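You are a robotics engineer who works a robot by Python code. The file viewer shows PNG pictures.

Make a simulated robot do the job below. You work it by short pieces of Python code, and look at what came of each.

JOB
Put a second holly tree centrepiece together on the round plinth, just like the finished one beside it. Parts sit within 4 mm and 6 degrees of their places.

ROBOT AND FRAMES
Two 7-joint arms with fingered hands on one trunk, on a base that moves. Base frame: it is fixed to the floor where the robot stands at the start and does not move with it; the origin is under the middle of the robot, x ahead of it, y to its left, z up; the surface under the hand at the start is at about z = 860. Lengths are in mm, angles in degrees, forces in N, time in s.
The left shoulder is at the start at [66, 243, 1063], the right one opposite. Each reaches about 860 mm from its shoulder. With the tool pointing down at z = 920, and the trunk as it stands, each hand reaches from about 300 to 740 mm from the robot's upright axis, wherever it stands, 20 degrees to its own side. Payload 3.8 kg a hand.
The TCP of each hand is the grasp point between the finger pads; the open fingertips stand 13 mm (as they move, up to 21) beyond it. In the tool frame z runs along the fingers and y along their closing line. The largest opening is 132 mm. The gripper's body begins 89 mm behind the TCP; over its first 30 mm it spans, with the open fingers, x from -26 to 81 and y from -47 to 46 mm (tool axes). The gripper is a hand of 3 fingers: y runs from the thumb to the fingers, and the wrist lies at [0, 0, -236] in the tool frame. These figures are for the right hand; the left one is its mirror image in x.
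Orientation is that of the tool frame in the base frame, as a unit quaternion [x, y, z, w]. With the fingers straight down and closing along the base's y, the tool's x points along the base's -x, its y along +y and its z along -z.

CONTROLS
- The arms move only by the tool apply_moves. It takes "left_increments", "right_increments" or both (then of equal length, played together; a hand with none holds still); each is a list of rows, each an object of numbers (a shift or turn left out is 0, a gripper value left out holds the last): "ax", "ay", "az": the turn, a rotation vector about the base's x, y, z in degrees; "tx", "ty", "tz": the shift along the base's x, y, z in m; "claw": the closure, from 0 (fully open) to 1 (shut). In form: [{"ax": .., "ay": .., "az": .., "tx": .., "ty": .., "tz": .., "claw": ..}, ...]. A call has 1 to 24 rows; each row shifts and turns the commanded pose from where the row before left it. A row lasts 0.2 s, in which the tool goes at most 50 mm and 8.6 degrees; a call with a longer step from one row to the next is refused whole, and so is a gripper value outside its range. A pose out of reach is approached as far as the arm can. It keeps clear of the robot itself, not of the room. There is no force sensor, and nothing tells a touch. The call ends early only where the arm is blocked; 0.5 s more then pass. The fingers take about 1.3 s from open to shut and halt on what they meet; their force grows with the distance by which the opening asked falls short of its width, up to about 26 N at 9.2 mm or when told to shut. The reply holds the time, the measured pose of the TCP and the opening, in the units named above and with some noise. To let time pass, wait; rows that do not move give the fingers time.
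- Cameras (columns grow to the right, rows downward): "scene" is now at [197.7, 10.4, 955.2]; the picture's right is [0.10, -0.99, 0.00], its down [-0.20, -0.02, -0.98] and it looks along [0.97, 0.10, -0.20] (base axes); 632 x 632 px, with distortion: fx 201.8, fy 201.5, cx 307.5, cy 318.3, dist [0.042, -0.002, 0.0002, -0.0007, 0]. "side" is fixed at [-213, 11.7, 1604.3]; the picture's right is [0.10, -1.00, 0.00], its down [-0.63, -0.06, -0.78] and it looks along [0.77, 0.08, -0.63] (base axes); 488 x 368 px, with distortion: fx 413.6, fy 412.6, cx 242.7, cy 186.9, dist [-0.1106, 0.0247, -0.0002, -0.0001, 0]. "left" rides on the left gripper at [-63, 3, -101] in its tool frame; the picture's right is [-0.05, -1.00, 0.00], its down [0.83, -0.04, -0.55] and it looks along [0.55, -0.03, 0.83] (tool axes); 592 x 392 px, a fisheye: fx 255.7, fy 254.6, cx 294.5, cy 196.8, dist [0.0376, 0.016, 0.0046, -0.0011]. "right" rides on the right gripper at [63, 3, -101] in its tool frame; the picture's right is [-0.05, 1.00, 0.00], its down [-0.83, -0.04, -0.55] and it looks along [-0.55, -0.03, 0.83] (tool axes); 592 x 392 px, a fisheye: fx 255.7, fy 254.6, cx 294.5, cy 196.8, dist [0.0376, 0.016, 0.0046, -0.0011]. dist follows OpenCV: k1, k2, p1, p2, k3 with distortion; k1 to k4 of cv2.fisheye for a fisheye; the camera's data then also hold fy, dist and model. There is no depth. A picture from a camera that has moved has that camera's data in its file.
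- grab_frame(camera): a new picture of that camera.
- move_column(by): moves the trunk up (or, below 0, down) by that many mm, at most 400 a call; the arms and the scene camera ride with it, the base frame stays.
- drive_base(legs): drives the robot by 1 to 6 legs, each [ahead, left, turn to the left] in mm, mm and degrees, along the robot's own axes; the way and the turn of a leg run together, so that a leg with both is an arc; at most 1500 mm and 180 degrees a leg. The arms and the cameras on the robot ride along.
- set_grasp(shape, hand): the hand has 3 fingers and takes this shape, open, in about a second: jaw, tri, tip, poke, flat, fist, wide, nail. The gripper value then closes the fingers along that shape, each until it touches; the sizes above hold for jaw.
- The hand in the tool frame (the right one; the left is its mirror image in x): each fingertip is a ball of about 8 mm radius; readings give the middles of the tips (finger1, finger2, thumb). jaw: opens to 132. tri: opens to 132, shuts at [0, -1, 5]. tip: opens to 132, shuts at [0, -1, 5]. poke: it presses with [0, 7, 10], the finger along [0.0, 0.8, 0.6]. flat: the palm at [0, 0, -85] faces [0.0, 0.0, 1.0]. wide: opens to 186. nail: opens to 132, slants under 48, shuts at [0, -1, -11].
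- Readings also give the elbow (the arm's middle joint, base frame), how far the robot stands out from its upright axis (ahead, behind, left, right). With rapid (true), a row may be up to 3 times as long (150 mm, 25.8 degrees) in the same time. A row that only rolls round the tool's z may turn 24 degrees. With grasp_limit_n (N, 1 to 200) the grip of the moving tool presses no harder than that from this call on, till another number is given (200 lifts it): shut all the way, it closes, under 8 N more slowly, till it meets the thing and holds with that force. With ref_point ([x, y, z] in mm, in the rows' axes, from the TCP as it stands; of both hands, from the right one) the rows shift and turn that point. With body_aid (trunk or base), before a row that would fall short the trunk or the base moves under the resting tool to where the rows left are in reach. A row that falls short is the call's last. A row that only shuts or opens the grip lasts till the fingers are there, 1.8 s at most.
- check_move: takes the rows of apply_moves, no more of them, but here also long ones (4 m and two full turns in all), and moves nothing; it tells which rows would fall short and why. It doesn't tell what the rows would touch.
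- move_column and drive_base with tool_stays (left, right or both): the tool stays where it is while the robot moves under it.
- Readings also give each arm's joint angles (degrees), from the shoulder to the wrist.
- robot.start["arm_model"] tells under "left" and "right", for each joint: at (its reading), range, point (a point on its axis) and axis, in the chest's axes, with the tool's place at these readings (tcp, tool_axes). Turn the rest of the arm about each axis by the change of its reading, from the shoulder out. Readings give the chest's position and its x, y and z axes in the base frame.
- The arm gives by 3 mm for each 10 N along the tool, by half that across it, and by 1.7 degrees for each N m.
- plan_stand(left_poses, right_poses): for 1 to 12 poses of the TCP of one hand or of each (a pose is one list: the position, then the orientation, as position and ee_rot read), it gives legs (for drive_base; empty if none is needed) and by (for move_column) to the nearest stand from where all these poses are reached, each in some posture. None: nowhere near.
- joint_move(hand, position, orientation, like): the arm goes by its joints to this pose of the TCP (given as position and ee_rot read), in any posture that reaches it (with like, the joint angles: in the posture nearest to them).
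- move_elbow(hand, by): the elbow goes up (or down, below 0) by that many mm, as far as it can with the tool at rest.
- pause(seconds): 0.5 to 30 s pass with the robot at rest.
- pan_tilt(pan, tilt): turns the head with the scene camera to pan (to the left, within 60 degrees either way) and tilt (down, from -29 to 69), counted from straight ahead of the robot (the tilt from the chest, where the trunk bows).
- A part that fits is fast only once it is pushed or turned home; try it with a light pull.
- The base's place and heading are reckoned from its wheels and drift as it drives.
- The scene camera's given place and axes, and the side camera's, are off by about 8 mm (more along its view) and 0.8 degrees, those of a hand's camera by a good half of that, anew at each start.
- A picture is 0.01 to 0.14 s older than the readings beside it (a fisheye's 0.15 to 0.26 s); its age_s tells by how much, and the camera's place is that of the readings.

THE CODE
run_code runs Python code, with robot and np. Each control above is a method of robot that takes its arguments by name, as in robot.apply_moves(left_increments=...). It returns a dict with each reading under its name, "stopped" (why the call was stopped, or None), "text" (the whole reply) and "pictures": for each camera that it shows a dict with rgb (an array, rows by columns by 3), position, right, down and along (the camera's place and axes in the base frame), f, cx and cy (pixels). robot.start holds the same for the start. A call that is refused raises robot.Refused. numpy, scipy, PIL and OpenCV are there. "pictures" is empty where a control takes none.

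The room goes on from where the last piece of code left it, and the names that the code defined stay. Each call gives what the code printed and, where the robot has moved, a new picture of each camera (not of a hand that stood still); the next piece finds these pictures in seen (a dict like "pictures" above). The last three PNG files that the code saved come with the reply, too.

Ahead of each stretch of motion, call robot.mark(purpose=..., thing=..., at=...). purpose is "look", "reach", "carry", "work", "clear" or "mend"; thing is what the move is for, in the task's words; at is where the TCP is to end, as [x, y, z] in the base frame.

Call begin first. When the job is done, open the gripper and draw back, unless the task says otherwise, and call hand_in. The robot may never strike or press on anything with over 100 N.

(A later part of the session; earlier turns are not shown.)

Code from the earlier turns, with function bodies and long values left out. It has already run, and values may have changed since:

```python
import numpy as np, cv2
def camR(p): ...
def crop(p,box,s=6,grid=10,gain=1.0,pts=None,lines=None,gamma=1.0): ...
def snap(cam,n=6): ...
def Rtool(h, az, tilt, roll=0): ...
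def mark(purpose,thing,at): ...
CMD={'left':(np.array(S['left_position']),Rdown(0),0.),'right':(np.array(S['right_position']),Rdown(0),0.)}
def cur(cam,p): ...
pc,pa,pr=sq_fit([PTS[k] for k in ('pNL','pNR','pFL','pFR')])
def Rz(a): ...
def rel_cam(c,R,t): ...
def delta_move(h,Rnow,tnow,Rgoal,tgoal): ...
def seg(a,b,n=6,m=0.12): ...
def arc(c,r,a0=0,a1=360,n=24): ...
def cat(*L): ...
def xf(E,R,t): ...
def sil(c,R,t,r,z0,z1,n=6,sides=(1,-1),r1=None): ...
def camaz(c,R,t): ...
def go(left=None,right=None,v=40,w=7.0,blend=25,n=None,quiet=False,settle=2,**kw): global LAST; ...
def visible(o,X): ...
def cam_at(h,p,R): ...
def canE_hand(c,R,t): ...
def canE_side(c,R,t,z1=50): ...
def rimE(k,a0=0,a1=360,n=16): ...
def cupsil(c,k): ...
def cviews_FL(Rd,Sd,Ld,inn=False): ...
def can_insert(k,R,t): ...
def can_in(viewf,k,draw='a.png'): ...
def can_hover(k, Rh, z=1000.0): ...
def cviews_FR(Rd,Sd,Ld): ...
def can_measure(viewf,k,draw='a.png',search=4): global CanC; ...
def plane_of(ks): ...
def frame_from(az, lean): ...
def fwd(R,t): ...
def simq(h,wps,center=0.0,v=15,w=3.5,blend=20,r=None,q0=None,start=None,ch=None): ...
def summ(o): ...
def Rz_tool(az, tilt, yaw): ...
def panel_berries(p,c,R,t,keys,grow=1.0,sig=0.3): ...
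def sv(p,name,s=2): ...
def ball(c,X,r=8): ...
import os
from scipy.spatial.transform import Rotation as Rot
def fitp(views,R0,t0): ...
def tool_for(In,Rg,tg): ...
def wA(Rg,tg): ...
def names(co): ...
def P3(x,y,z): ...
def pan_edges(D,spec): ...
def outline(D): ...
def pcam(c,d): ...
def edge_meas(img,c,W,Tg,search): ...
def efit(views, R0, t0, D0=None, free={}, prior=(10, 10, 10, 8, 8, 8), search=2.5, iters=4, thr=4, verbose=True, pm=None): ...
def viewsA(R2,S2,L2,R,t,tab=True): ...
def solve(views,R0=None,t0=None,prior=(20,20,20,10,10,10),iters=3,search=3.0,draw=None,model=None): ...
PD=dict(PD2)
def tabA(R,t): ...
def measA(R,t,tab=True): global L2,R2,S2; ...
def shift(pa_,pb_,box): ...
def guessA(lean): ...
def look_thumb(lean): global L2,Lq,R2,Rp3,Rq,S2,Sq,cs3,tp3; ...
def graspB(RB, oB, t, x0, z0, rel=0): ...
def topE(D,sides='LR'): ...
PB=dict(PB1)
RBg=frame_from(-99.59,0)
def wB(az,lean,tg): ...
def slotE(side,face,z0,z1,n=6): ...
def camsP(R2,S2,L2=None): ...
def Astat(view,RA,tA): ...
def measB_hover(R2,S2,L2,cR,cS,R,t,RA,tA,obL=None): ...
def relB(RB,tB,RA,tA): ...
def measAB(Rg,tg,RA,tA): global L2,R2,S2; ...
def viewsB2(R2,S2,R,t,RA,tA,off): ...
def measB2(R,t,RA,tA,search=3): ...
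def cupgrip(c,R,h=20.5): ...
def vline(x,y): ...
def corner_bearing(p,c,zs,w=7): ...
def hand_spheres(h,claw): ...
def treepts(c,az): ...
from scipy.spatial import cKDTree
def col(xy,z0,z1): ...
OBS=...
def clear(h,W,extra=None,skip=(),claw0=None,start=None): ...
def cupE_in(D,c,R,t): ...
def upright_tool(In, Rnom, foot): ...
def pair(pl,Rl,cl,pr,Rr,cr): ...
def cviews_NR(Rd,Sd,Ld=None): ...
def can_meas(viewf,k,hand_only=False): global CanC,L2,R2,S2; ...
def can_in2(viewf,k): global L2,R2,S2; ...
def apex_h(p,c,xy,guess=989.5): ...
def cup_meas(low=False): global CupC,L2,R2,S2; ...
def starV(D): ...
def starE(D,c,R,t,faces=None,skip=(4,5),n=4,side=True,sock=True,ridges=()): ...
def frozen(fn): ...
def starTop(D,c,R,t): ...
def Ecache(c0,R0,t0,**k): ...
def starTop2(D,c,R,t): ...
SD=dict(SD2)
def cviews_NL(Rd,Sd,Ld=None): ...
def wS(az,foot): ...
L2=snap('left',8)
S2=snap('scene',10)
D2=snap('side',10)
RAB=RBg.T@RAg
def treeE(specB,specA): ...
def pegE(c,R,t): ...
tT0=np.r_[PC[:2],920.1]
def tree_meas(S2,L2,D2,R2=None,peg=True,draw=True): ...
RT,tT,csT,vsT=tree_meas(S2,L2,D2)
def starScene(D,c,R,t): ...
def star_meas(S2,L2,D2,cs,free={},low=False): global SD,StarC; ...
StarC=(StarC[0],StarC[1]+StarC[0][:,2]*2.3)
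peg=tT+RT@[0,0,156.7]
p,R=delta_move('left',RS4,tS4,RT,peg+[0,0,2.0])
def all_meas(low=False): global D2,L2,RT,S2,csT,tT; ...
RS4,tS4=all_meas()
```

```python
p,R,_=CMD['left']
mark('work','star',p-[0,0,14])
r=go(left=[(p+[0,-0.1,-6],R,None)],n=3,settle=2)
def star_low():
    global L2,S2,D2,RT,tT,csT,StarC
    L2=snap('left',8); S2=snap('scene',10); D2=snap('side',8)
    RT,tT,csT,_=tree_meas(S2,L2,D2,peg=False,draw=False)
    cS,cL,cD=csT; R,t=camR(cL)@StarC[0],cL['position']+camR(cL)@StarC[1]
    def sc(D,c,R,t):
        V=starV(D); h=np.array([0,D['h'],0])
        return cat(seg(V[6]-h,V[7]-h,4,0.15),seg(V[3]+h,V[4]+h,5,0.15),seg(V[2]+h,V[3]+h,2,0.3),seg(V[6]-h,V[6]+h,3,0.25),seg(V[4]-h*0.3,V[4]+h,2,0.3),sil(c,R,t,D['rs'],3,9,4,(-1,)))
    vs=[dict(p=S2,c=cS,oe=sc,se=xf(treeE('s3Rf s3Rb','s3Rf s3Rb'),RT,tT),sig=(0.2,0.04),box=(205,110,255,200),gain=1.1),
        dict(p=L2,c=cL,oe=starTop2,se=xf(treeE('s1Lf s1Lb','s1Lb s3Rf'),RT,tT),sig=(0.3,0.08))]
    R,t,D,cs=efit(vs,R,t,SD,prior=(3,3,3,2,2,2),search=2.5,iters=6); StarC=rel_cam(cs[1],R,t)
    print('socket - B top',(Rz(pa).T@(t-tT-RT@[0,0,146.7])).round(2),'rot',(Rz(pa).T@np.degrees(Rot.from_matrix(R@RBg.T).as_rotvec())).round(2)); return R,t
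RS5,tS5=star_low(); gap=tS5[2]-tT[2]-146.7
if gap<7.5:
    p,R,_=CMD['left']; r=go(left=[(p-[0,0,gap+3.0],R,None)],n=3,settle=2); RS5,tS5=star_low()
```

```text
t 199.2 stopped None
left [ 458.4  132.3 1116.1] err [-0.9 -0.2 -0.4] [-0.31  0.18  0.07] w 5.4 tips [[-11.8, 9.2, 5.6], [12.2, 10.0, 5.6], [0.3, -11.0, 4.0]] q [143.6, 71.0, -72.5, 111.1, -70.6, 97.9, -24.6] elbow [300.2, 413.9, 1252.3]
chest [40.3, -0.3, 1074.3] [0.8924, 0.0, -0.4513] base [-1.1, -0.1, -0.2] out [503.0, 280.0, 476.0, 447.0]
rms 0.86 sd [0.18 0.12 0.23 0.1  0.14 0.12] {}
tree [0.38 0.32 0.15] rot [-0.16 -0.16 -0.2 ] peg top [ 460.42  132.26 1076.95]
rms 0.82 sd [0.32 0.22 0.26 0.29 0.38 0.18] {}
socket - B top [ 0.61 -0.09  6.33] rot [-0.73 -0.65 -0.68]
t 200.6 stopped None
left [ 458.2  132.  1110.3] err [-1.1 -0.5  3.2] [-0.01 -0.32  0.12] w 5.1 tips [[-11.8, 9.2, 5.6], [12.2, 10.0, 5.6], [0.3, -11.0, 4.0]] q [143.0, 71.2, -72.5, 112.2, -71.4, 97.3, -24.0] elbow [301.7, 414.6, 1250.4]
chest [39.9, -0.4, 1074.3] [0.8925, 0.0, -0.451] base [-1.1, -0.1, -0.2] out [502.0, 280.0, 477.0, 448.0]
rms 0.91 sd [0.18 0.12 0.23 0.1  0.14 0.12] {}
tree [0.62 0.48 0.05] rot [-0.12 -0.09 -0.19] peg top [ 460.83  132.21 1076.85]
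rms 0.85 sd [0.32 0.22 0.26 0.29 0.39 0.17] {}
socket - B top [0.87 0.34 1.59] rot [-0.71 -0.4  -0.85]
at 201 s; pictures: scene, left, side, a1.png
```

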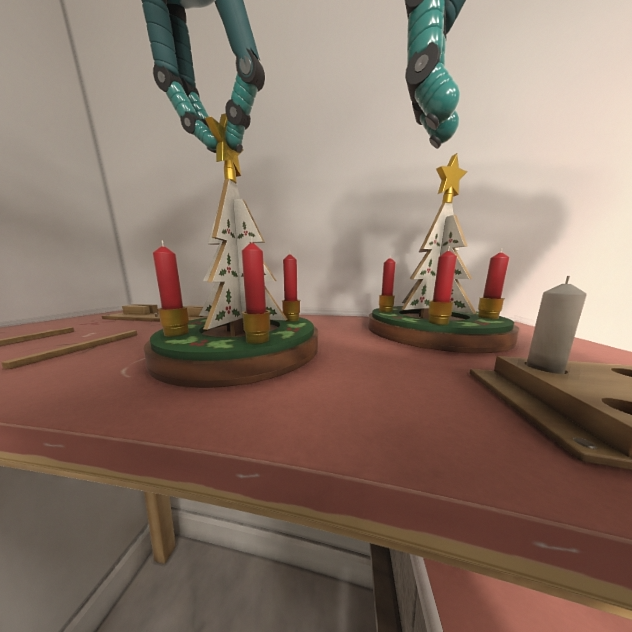

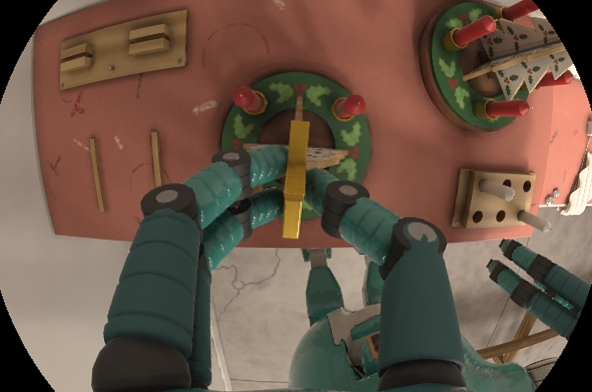

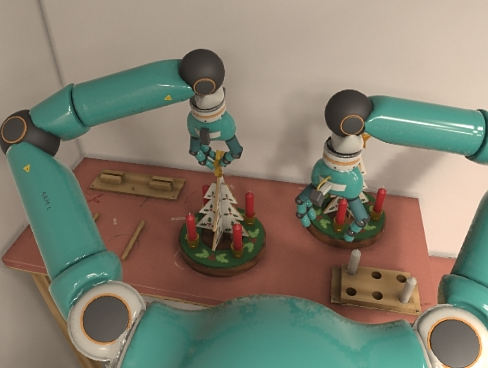

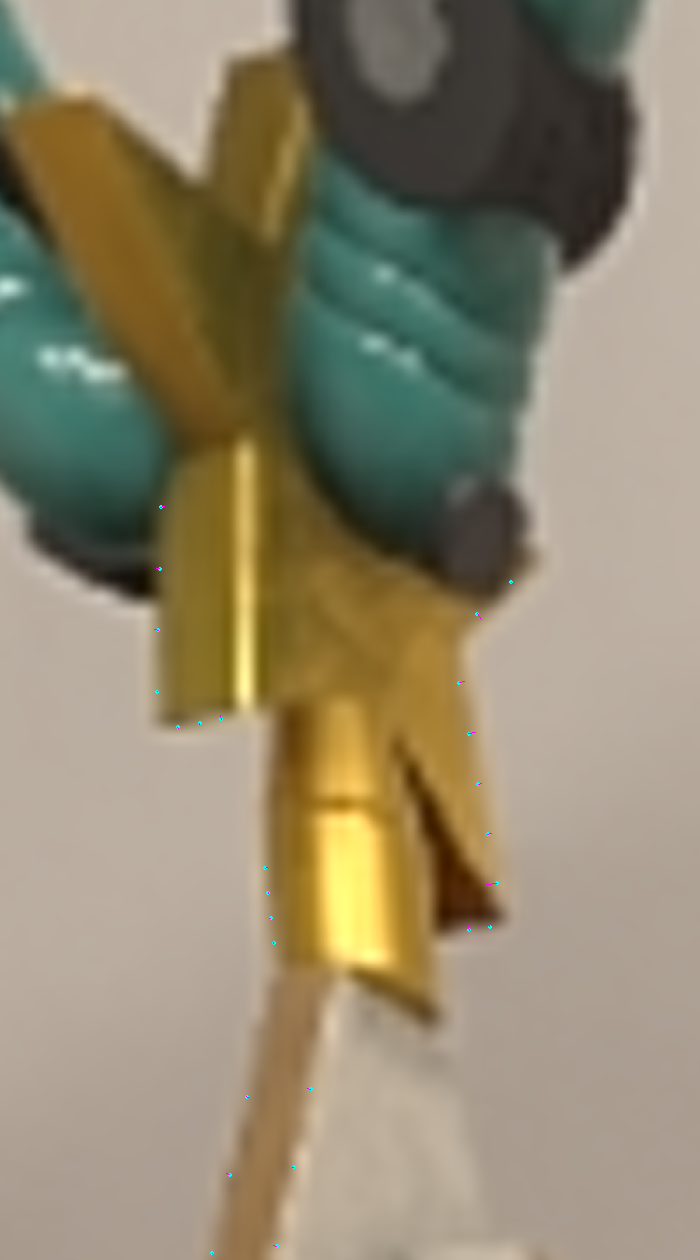

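```python
p,R,_=CMD['left']
W=[(p-R[:,2]*25+[0,0,24],R,0.55),(np.array([440,300,1150.]),Rtool('left',10,18),0.3)]
OBS['starT']=(cKDTree(np.array([tS5+RS5@v for v in np.vstack([starV(SD),(starV(SD)+[0,0,SD['zc']])/2])])),4)
print(clear('left',W,start=(p+[0,0,3.5],R,0.72)),summ(simq('left',W)))
mark('clear','star',W[-1][0])
r=go(left=[(p+[0,0,3.2],None,1.0)],n=1,settle=0,quiet=True)
r=go(left=[(p+[0,0,3.6],None,0.72)],n=2,settle=1,quiet=True)
r=go(left=W,v=32,w=5,blend=20,settle=3)
Sf=snap('scene',12); Df=snap('side',12); Lf=snap('left',6); Rf=snap('right',6)
crop(Sf,(130,110,540,400),s=3,grid=0,gain=1.15).save('a1.png'); crop(Df,(165,115,430,320),s=5,grid=0,gain=1.25).save('a2.png')
```

```text
{'tree': (np.float64(30.8), [459.0, 133.0, 1113.0]), 'starT': (np.float64(7.9), [448.0, 177.0, 1154.0])} end [145.  93. -72. 110. -70. 109. -28.] maxerr 0 j2max 93 minmargin 6 elbow y max 496 z min 1227
t 205.5 stopped None
left [ 438.7  300.4 1149.4] err [-1.3  0.4 -0.6] [-0.08 -0.14  0.09] w 90.6 tips [[-12.0, 54.6, 4.9], [11.5, 53.5, 4.4], [0.0, -54.9, 3.7]] q [144.7, 93.2, -71.8, 110.5, -69.8, 108.8, -27.9] elbow [211.1, 496.9, 1227.5]
chest [40.2, -0.3, 1074.7] [0.8927, 0.0, -0.4506] base [-1.1, -0.1, -0.2] out [483.0, 280.0, 565.0, 447.0]
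at 206 s; pictures: scene, left, side, a1.png, a2.png
```

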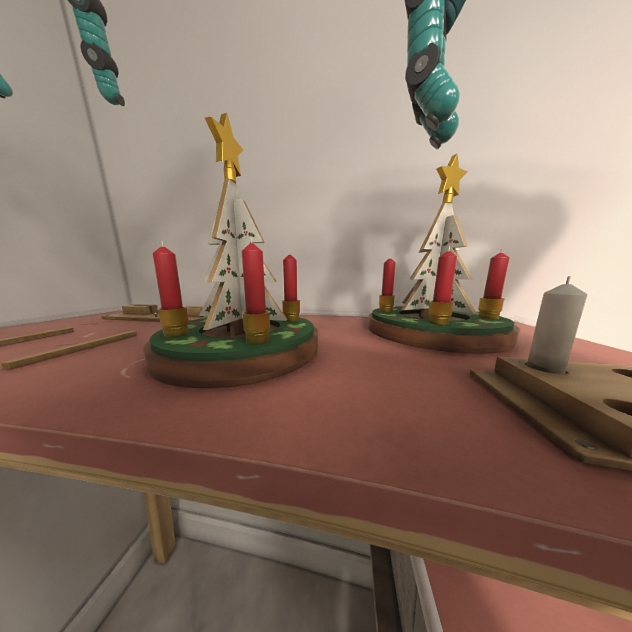

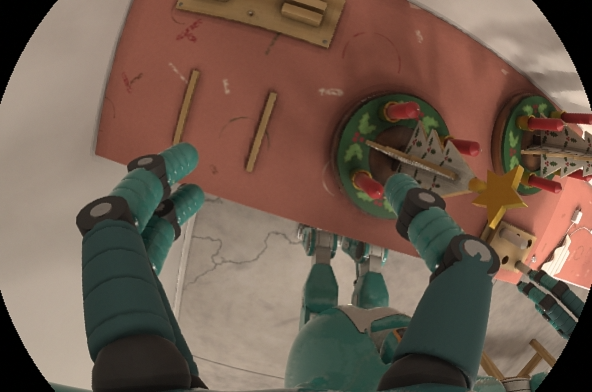

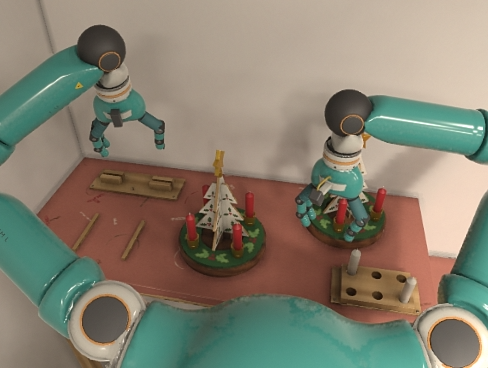

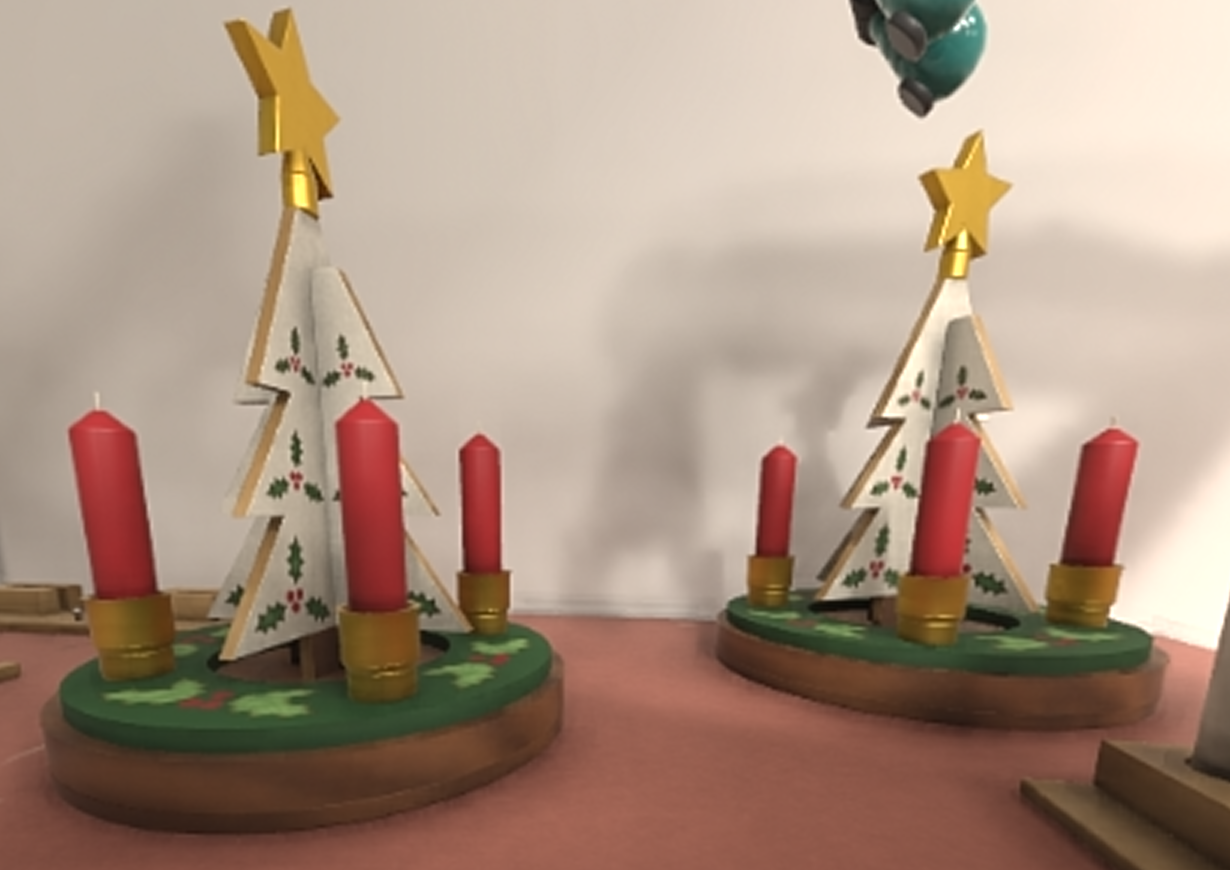

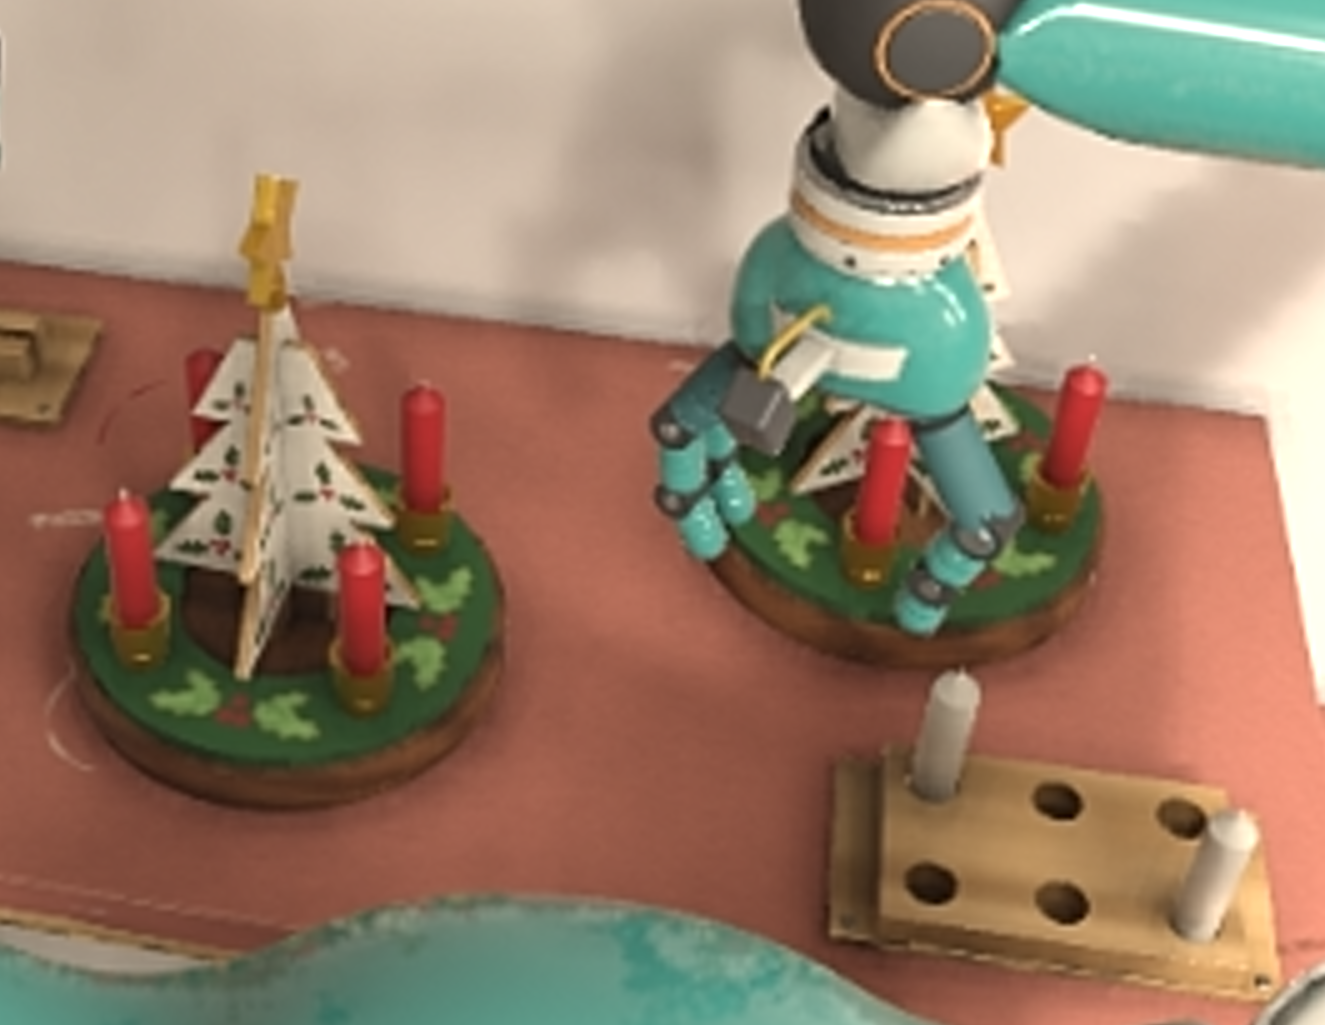

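```python
def hwf(z,top): return np.where((z<-16.5)|(z>top),-1,np.interp(z,[-16.5,32.6,32.7,79.4,79.5,146.7],[66.2,32.2,53.1,20.9,39.2,7]))
CUPP=np.array([[53.03*a,53.03*b] for a in (-1,1) for b in (-1,1)])
def visible(P,o,zmax=None):
    s=np.linspace(0.0,1,260)[None,:,None]; d=o-P; d=d/np.linalg.norm(d,axis=1,keepdims=True); X=P[:,None]+d[:,None]*(2.5+s*200)
    m=1.5
    hit=(np.abs(X[...,1])<2.6)&(np.abs(X[...,0])<hwf(X[...,2],146.7)-0.3)|(np.abs(X[...,0])<2.6)&(np.abs(X[...,1])<hwf(X[...,2],127.6)-0.3)
    for c in CUPP:
        rr=np.hypot(X[...,0]-c[0],X[...,1]-c[1]); own=np.hypot(*(P[:,:2]-c).T)<16
        hit|=(((rr<9.9+m)&(X[...,2]<70))|((rr<14.5+m)&(X[...,2]<2.5)))&~own[:,None]
    return ~hit.any(1)
def piece_edges(o,use=('ring','cups','cand','A','B','star')):
    # returns a function of the sizes, with the set of visible edges fixed for the camera at o
    I3=np.eye(3); c0={'position':o}
    def build(D):
        L=[]; aw=np.degrees(np.arctan2(o[1],o[0]))
        if 'ring' in use: L.append(arc([0,0,-28.6],98.85,aw-100,aw+100,22))
        for i,c in enumerate(CUPP):
            t=np.r_[c,-28.6]
            if 'cups' in use: L.append(xf(sil(c0,I3,t,13.3,12,26,3),I3,t))
            if 'cand' in use:
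                zt=D['c%d'%i]; L.append(xf(cat(sil(c0,I3,t,9.9,40,85,3),sil(c0,I3,t,8.6,zt-6.5,zt-1.5,3,r1=2.8)),I3,t))
        for nm,Rr,DD,dz in (('B',I3,PB,D['zB']),('A',RAB,PD,D['zA'])):
            if nm not in use: continue
            oo=Rr.T@o; f='f' if oo[1]<0 else 'b'; g='b' if f=='f' else 'f'
            spec=' '.join(k+s+f for k in ('s1','s2','s3','b1','b2','b3') for s in 'LR')+' '+' '.join(k+('R' if oo[0]>0 else 'L')+g for k in ('s1','s2','s3'))
            L.append(xf(pan_edges(DD,spec),Rr,np.array([0,0,dz])))
        if 'star' in use:
            Rs=Rot.from_rotvec(np.radians([D['sx'],D['sy'],D['syaw']])).as_matrix(); ts=np.array([0,0,146.7+D['zS']])
            L.append(xf(starE(SD,c0,I3,np.array([0,0,146.7]),side=False,n=4),Rs,ts))
        return cat(*L)
    E=build(PD0); k=visible(E[0],o)
    return lambda D,c,R,t: tuple(x[k] for x in build(D))
PD0=dict(zA=0.,zB=0.,zS=0.,syaw=0.,sx=0.,sy=0.,c0=98.,c1=98.,c2=98.,c3=98.)
FREE=dict(zA=2,zB=2,zS=2,syaw=5,sx=2,sy=2,c0=2,c1=2,c2=2,c3=2)
def fit_piece(pics,R,t,search=2.5,prior=(4,4,2,0.3,0.3,3)):
    vs=[dict(p=p,c=cur(cam,p),oe=piece_edges(R.T@(cur(cam,p)['position']-t),use),sig=(1,0.2),box=box,gain=1.2) for cam,p,box,use in pics]
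    R,t,D,cs=efit(vs,R,t,PD0,free=FREE,prior=prior,search=search,iters=5,verbose=False)
    print('centre',t.round(1),'B heading %.1f'%np.degrees(np.arctan2(-R[1,0],-R[0,0])),{k:round(float(v),1) for k,v in D.items()}); return R,t,D
ALL=('ring','cups','cand','A','B','star')
Rm1,tm1,Dm1=fit_piece([('scene',Sf,(140,105,325,370),ALL),('side',Df,(172,140,275,280),ALL),('left',Lf,(325,80,540,240),ALL)],RBg,tT0)
```

```text
centre [460.6 132.7 920.9] B heading -9.4 {'zA': -0.1, 'zB': 0.2, 'zS': 1.1, 'syaw': -1.5, 'sx': 0.0, 'sy': -0.1, 'c0': 100.1, 'c1': 99.2, 'c2': 98.8, 'c3': 99.0}
at 206 s; pictures: a1.png, a2.png, a3.png
```

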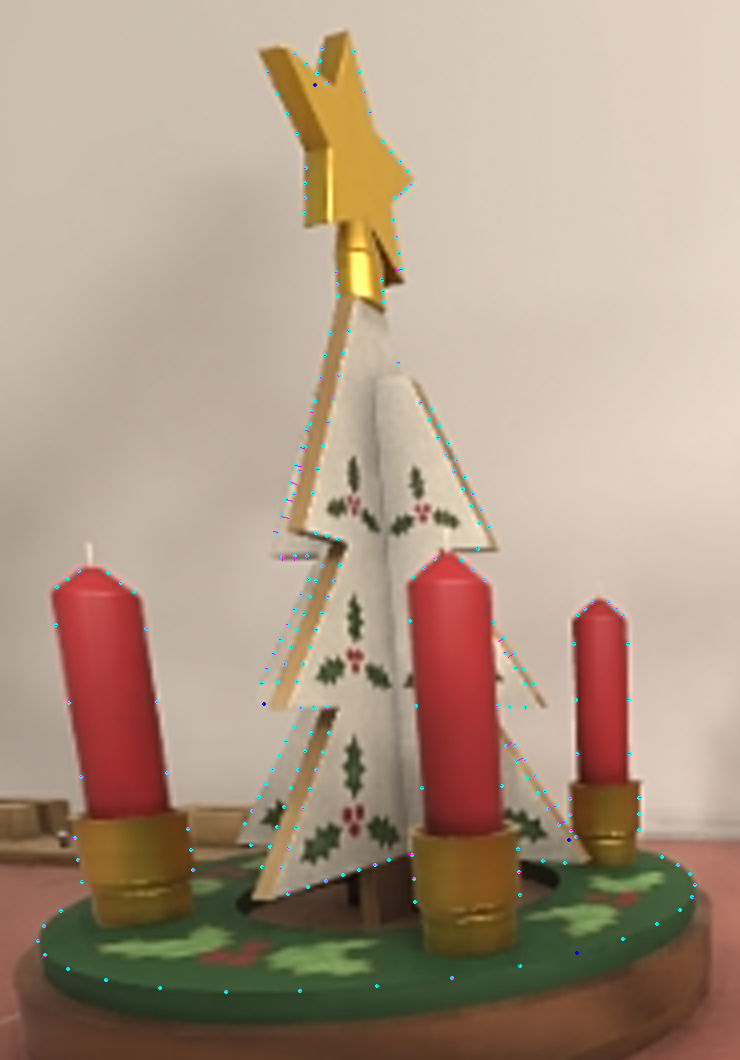

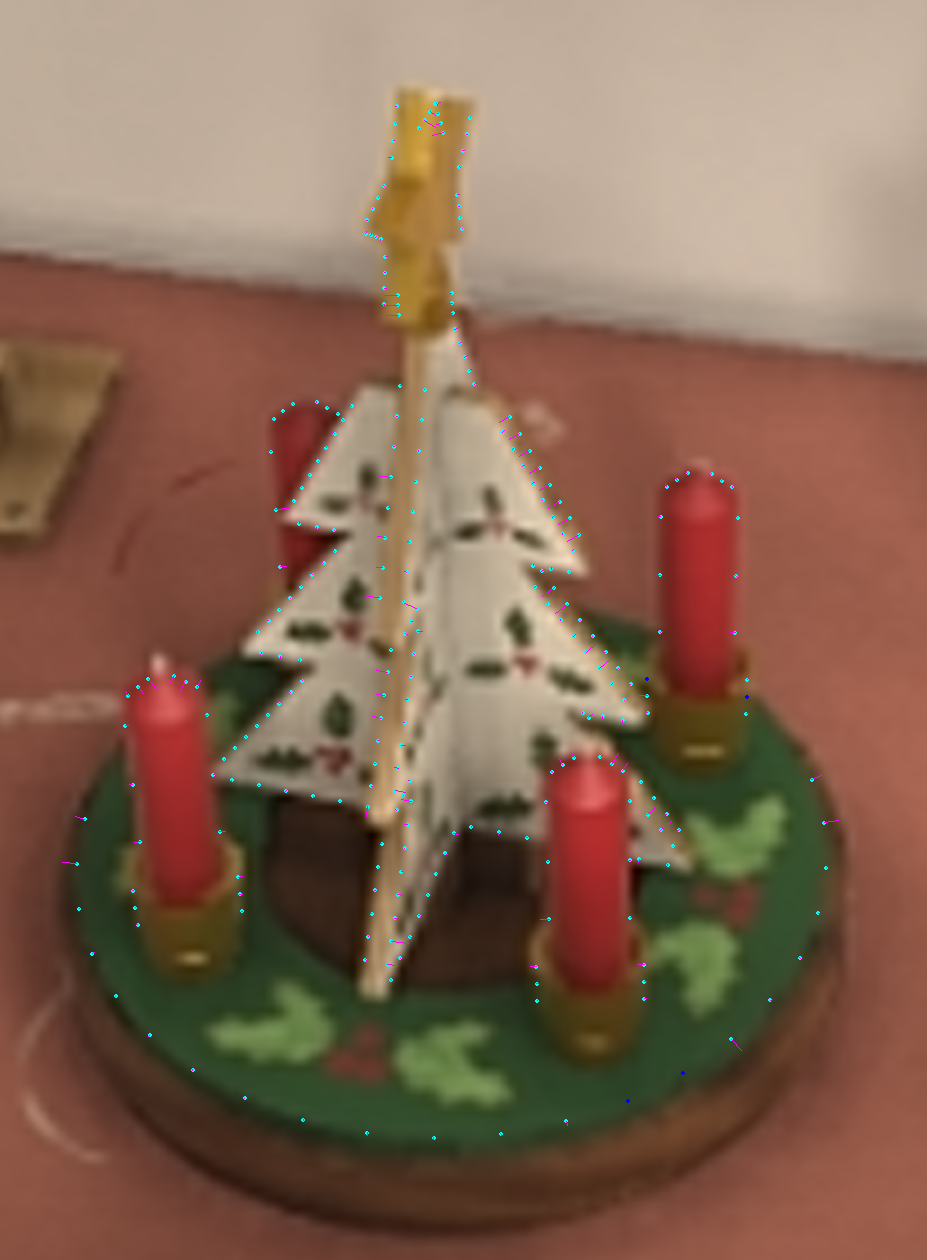

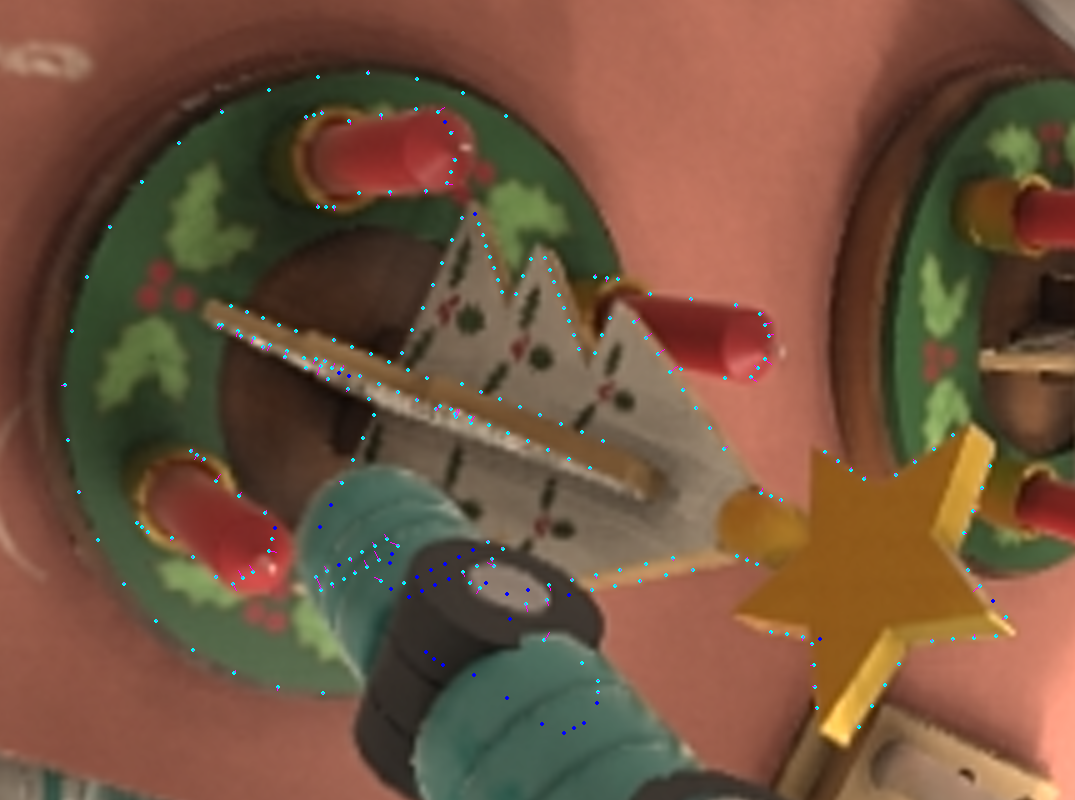

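```python
from PIL import Image
ims=[]
for c in ['scene','side']:
    r=robot.grab_frame(camera=c)
    p=r['pictures'][c] if 'pictures' in r else r
    im=Image.fromarray(p['rgb'].astype('uint8'))
    if c=='scene':
        im=im.crop((200,220,520,420)).resize((1280,800),Image.LANCZOS)
    else:
        im=im.resize((1220,920),Image.LANCZOS)
    im.save(f'/tmp/final_{c}.png')
print(r.get('text','')[:800])
```

```text
taken
at 206 s; pictures: final_scene.png, final_side.png
```

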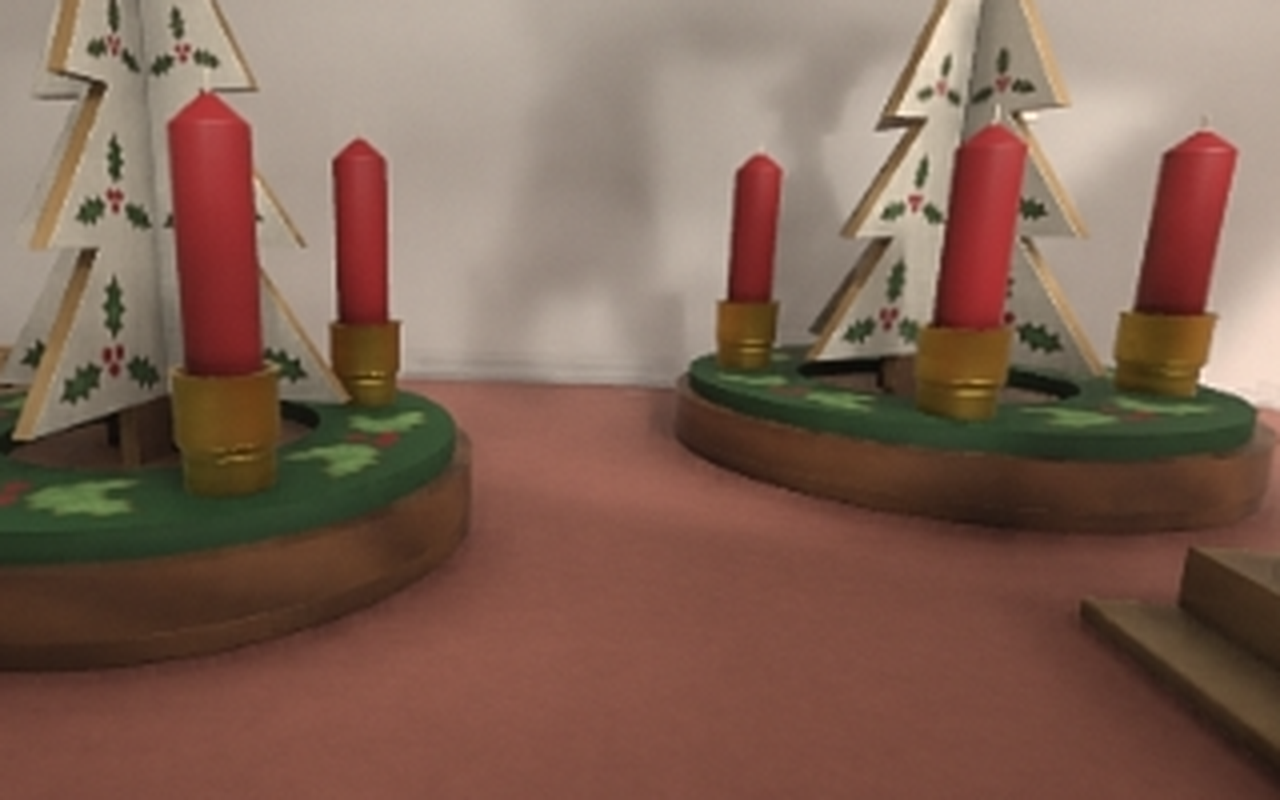

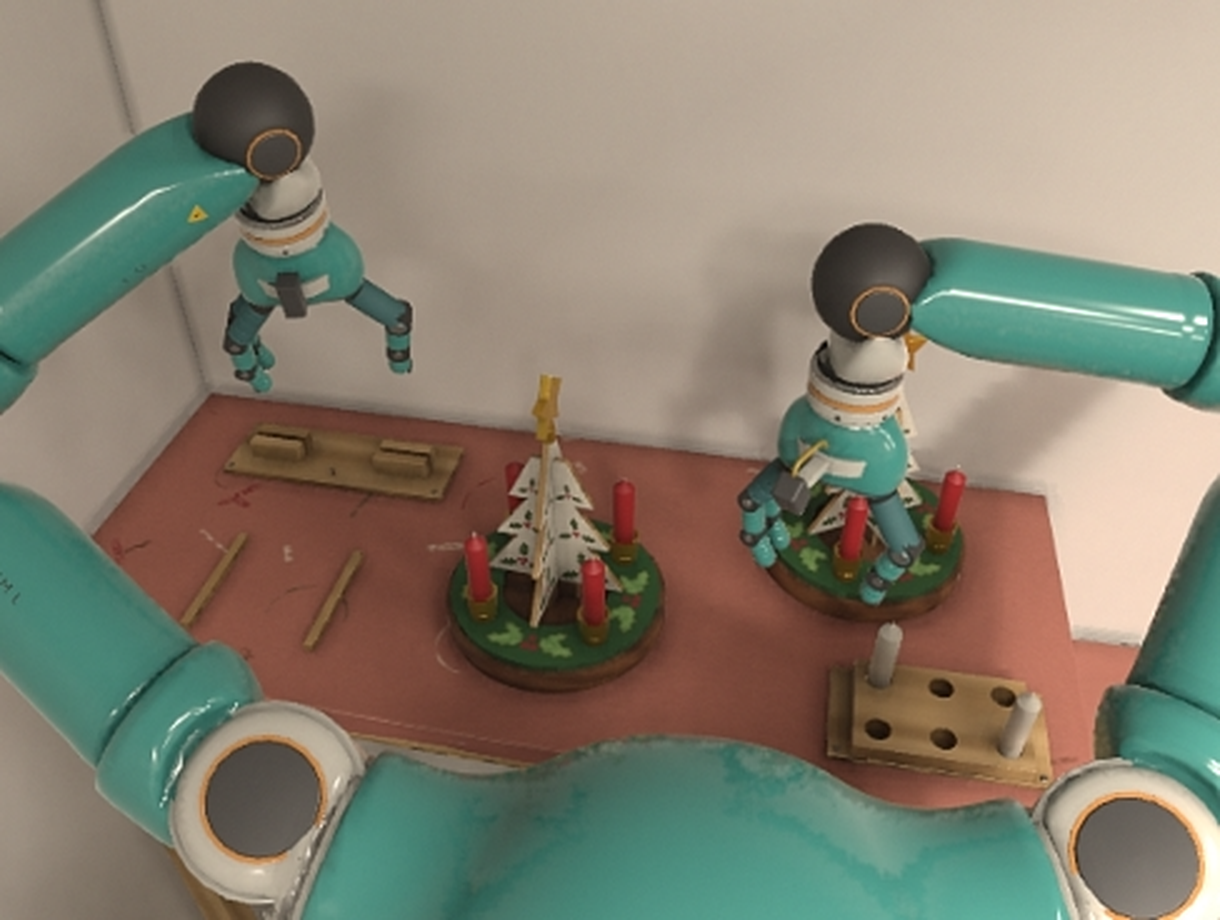

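Request:
hand_in()

```text
Handed in.
```

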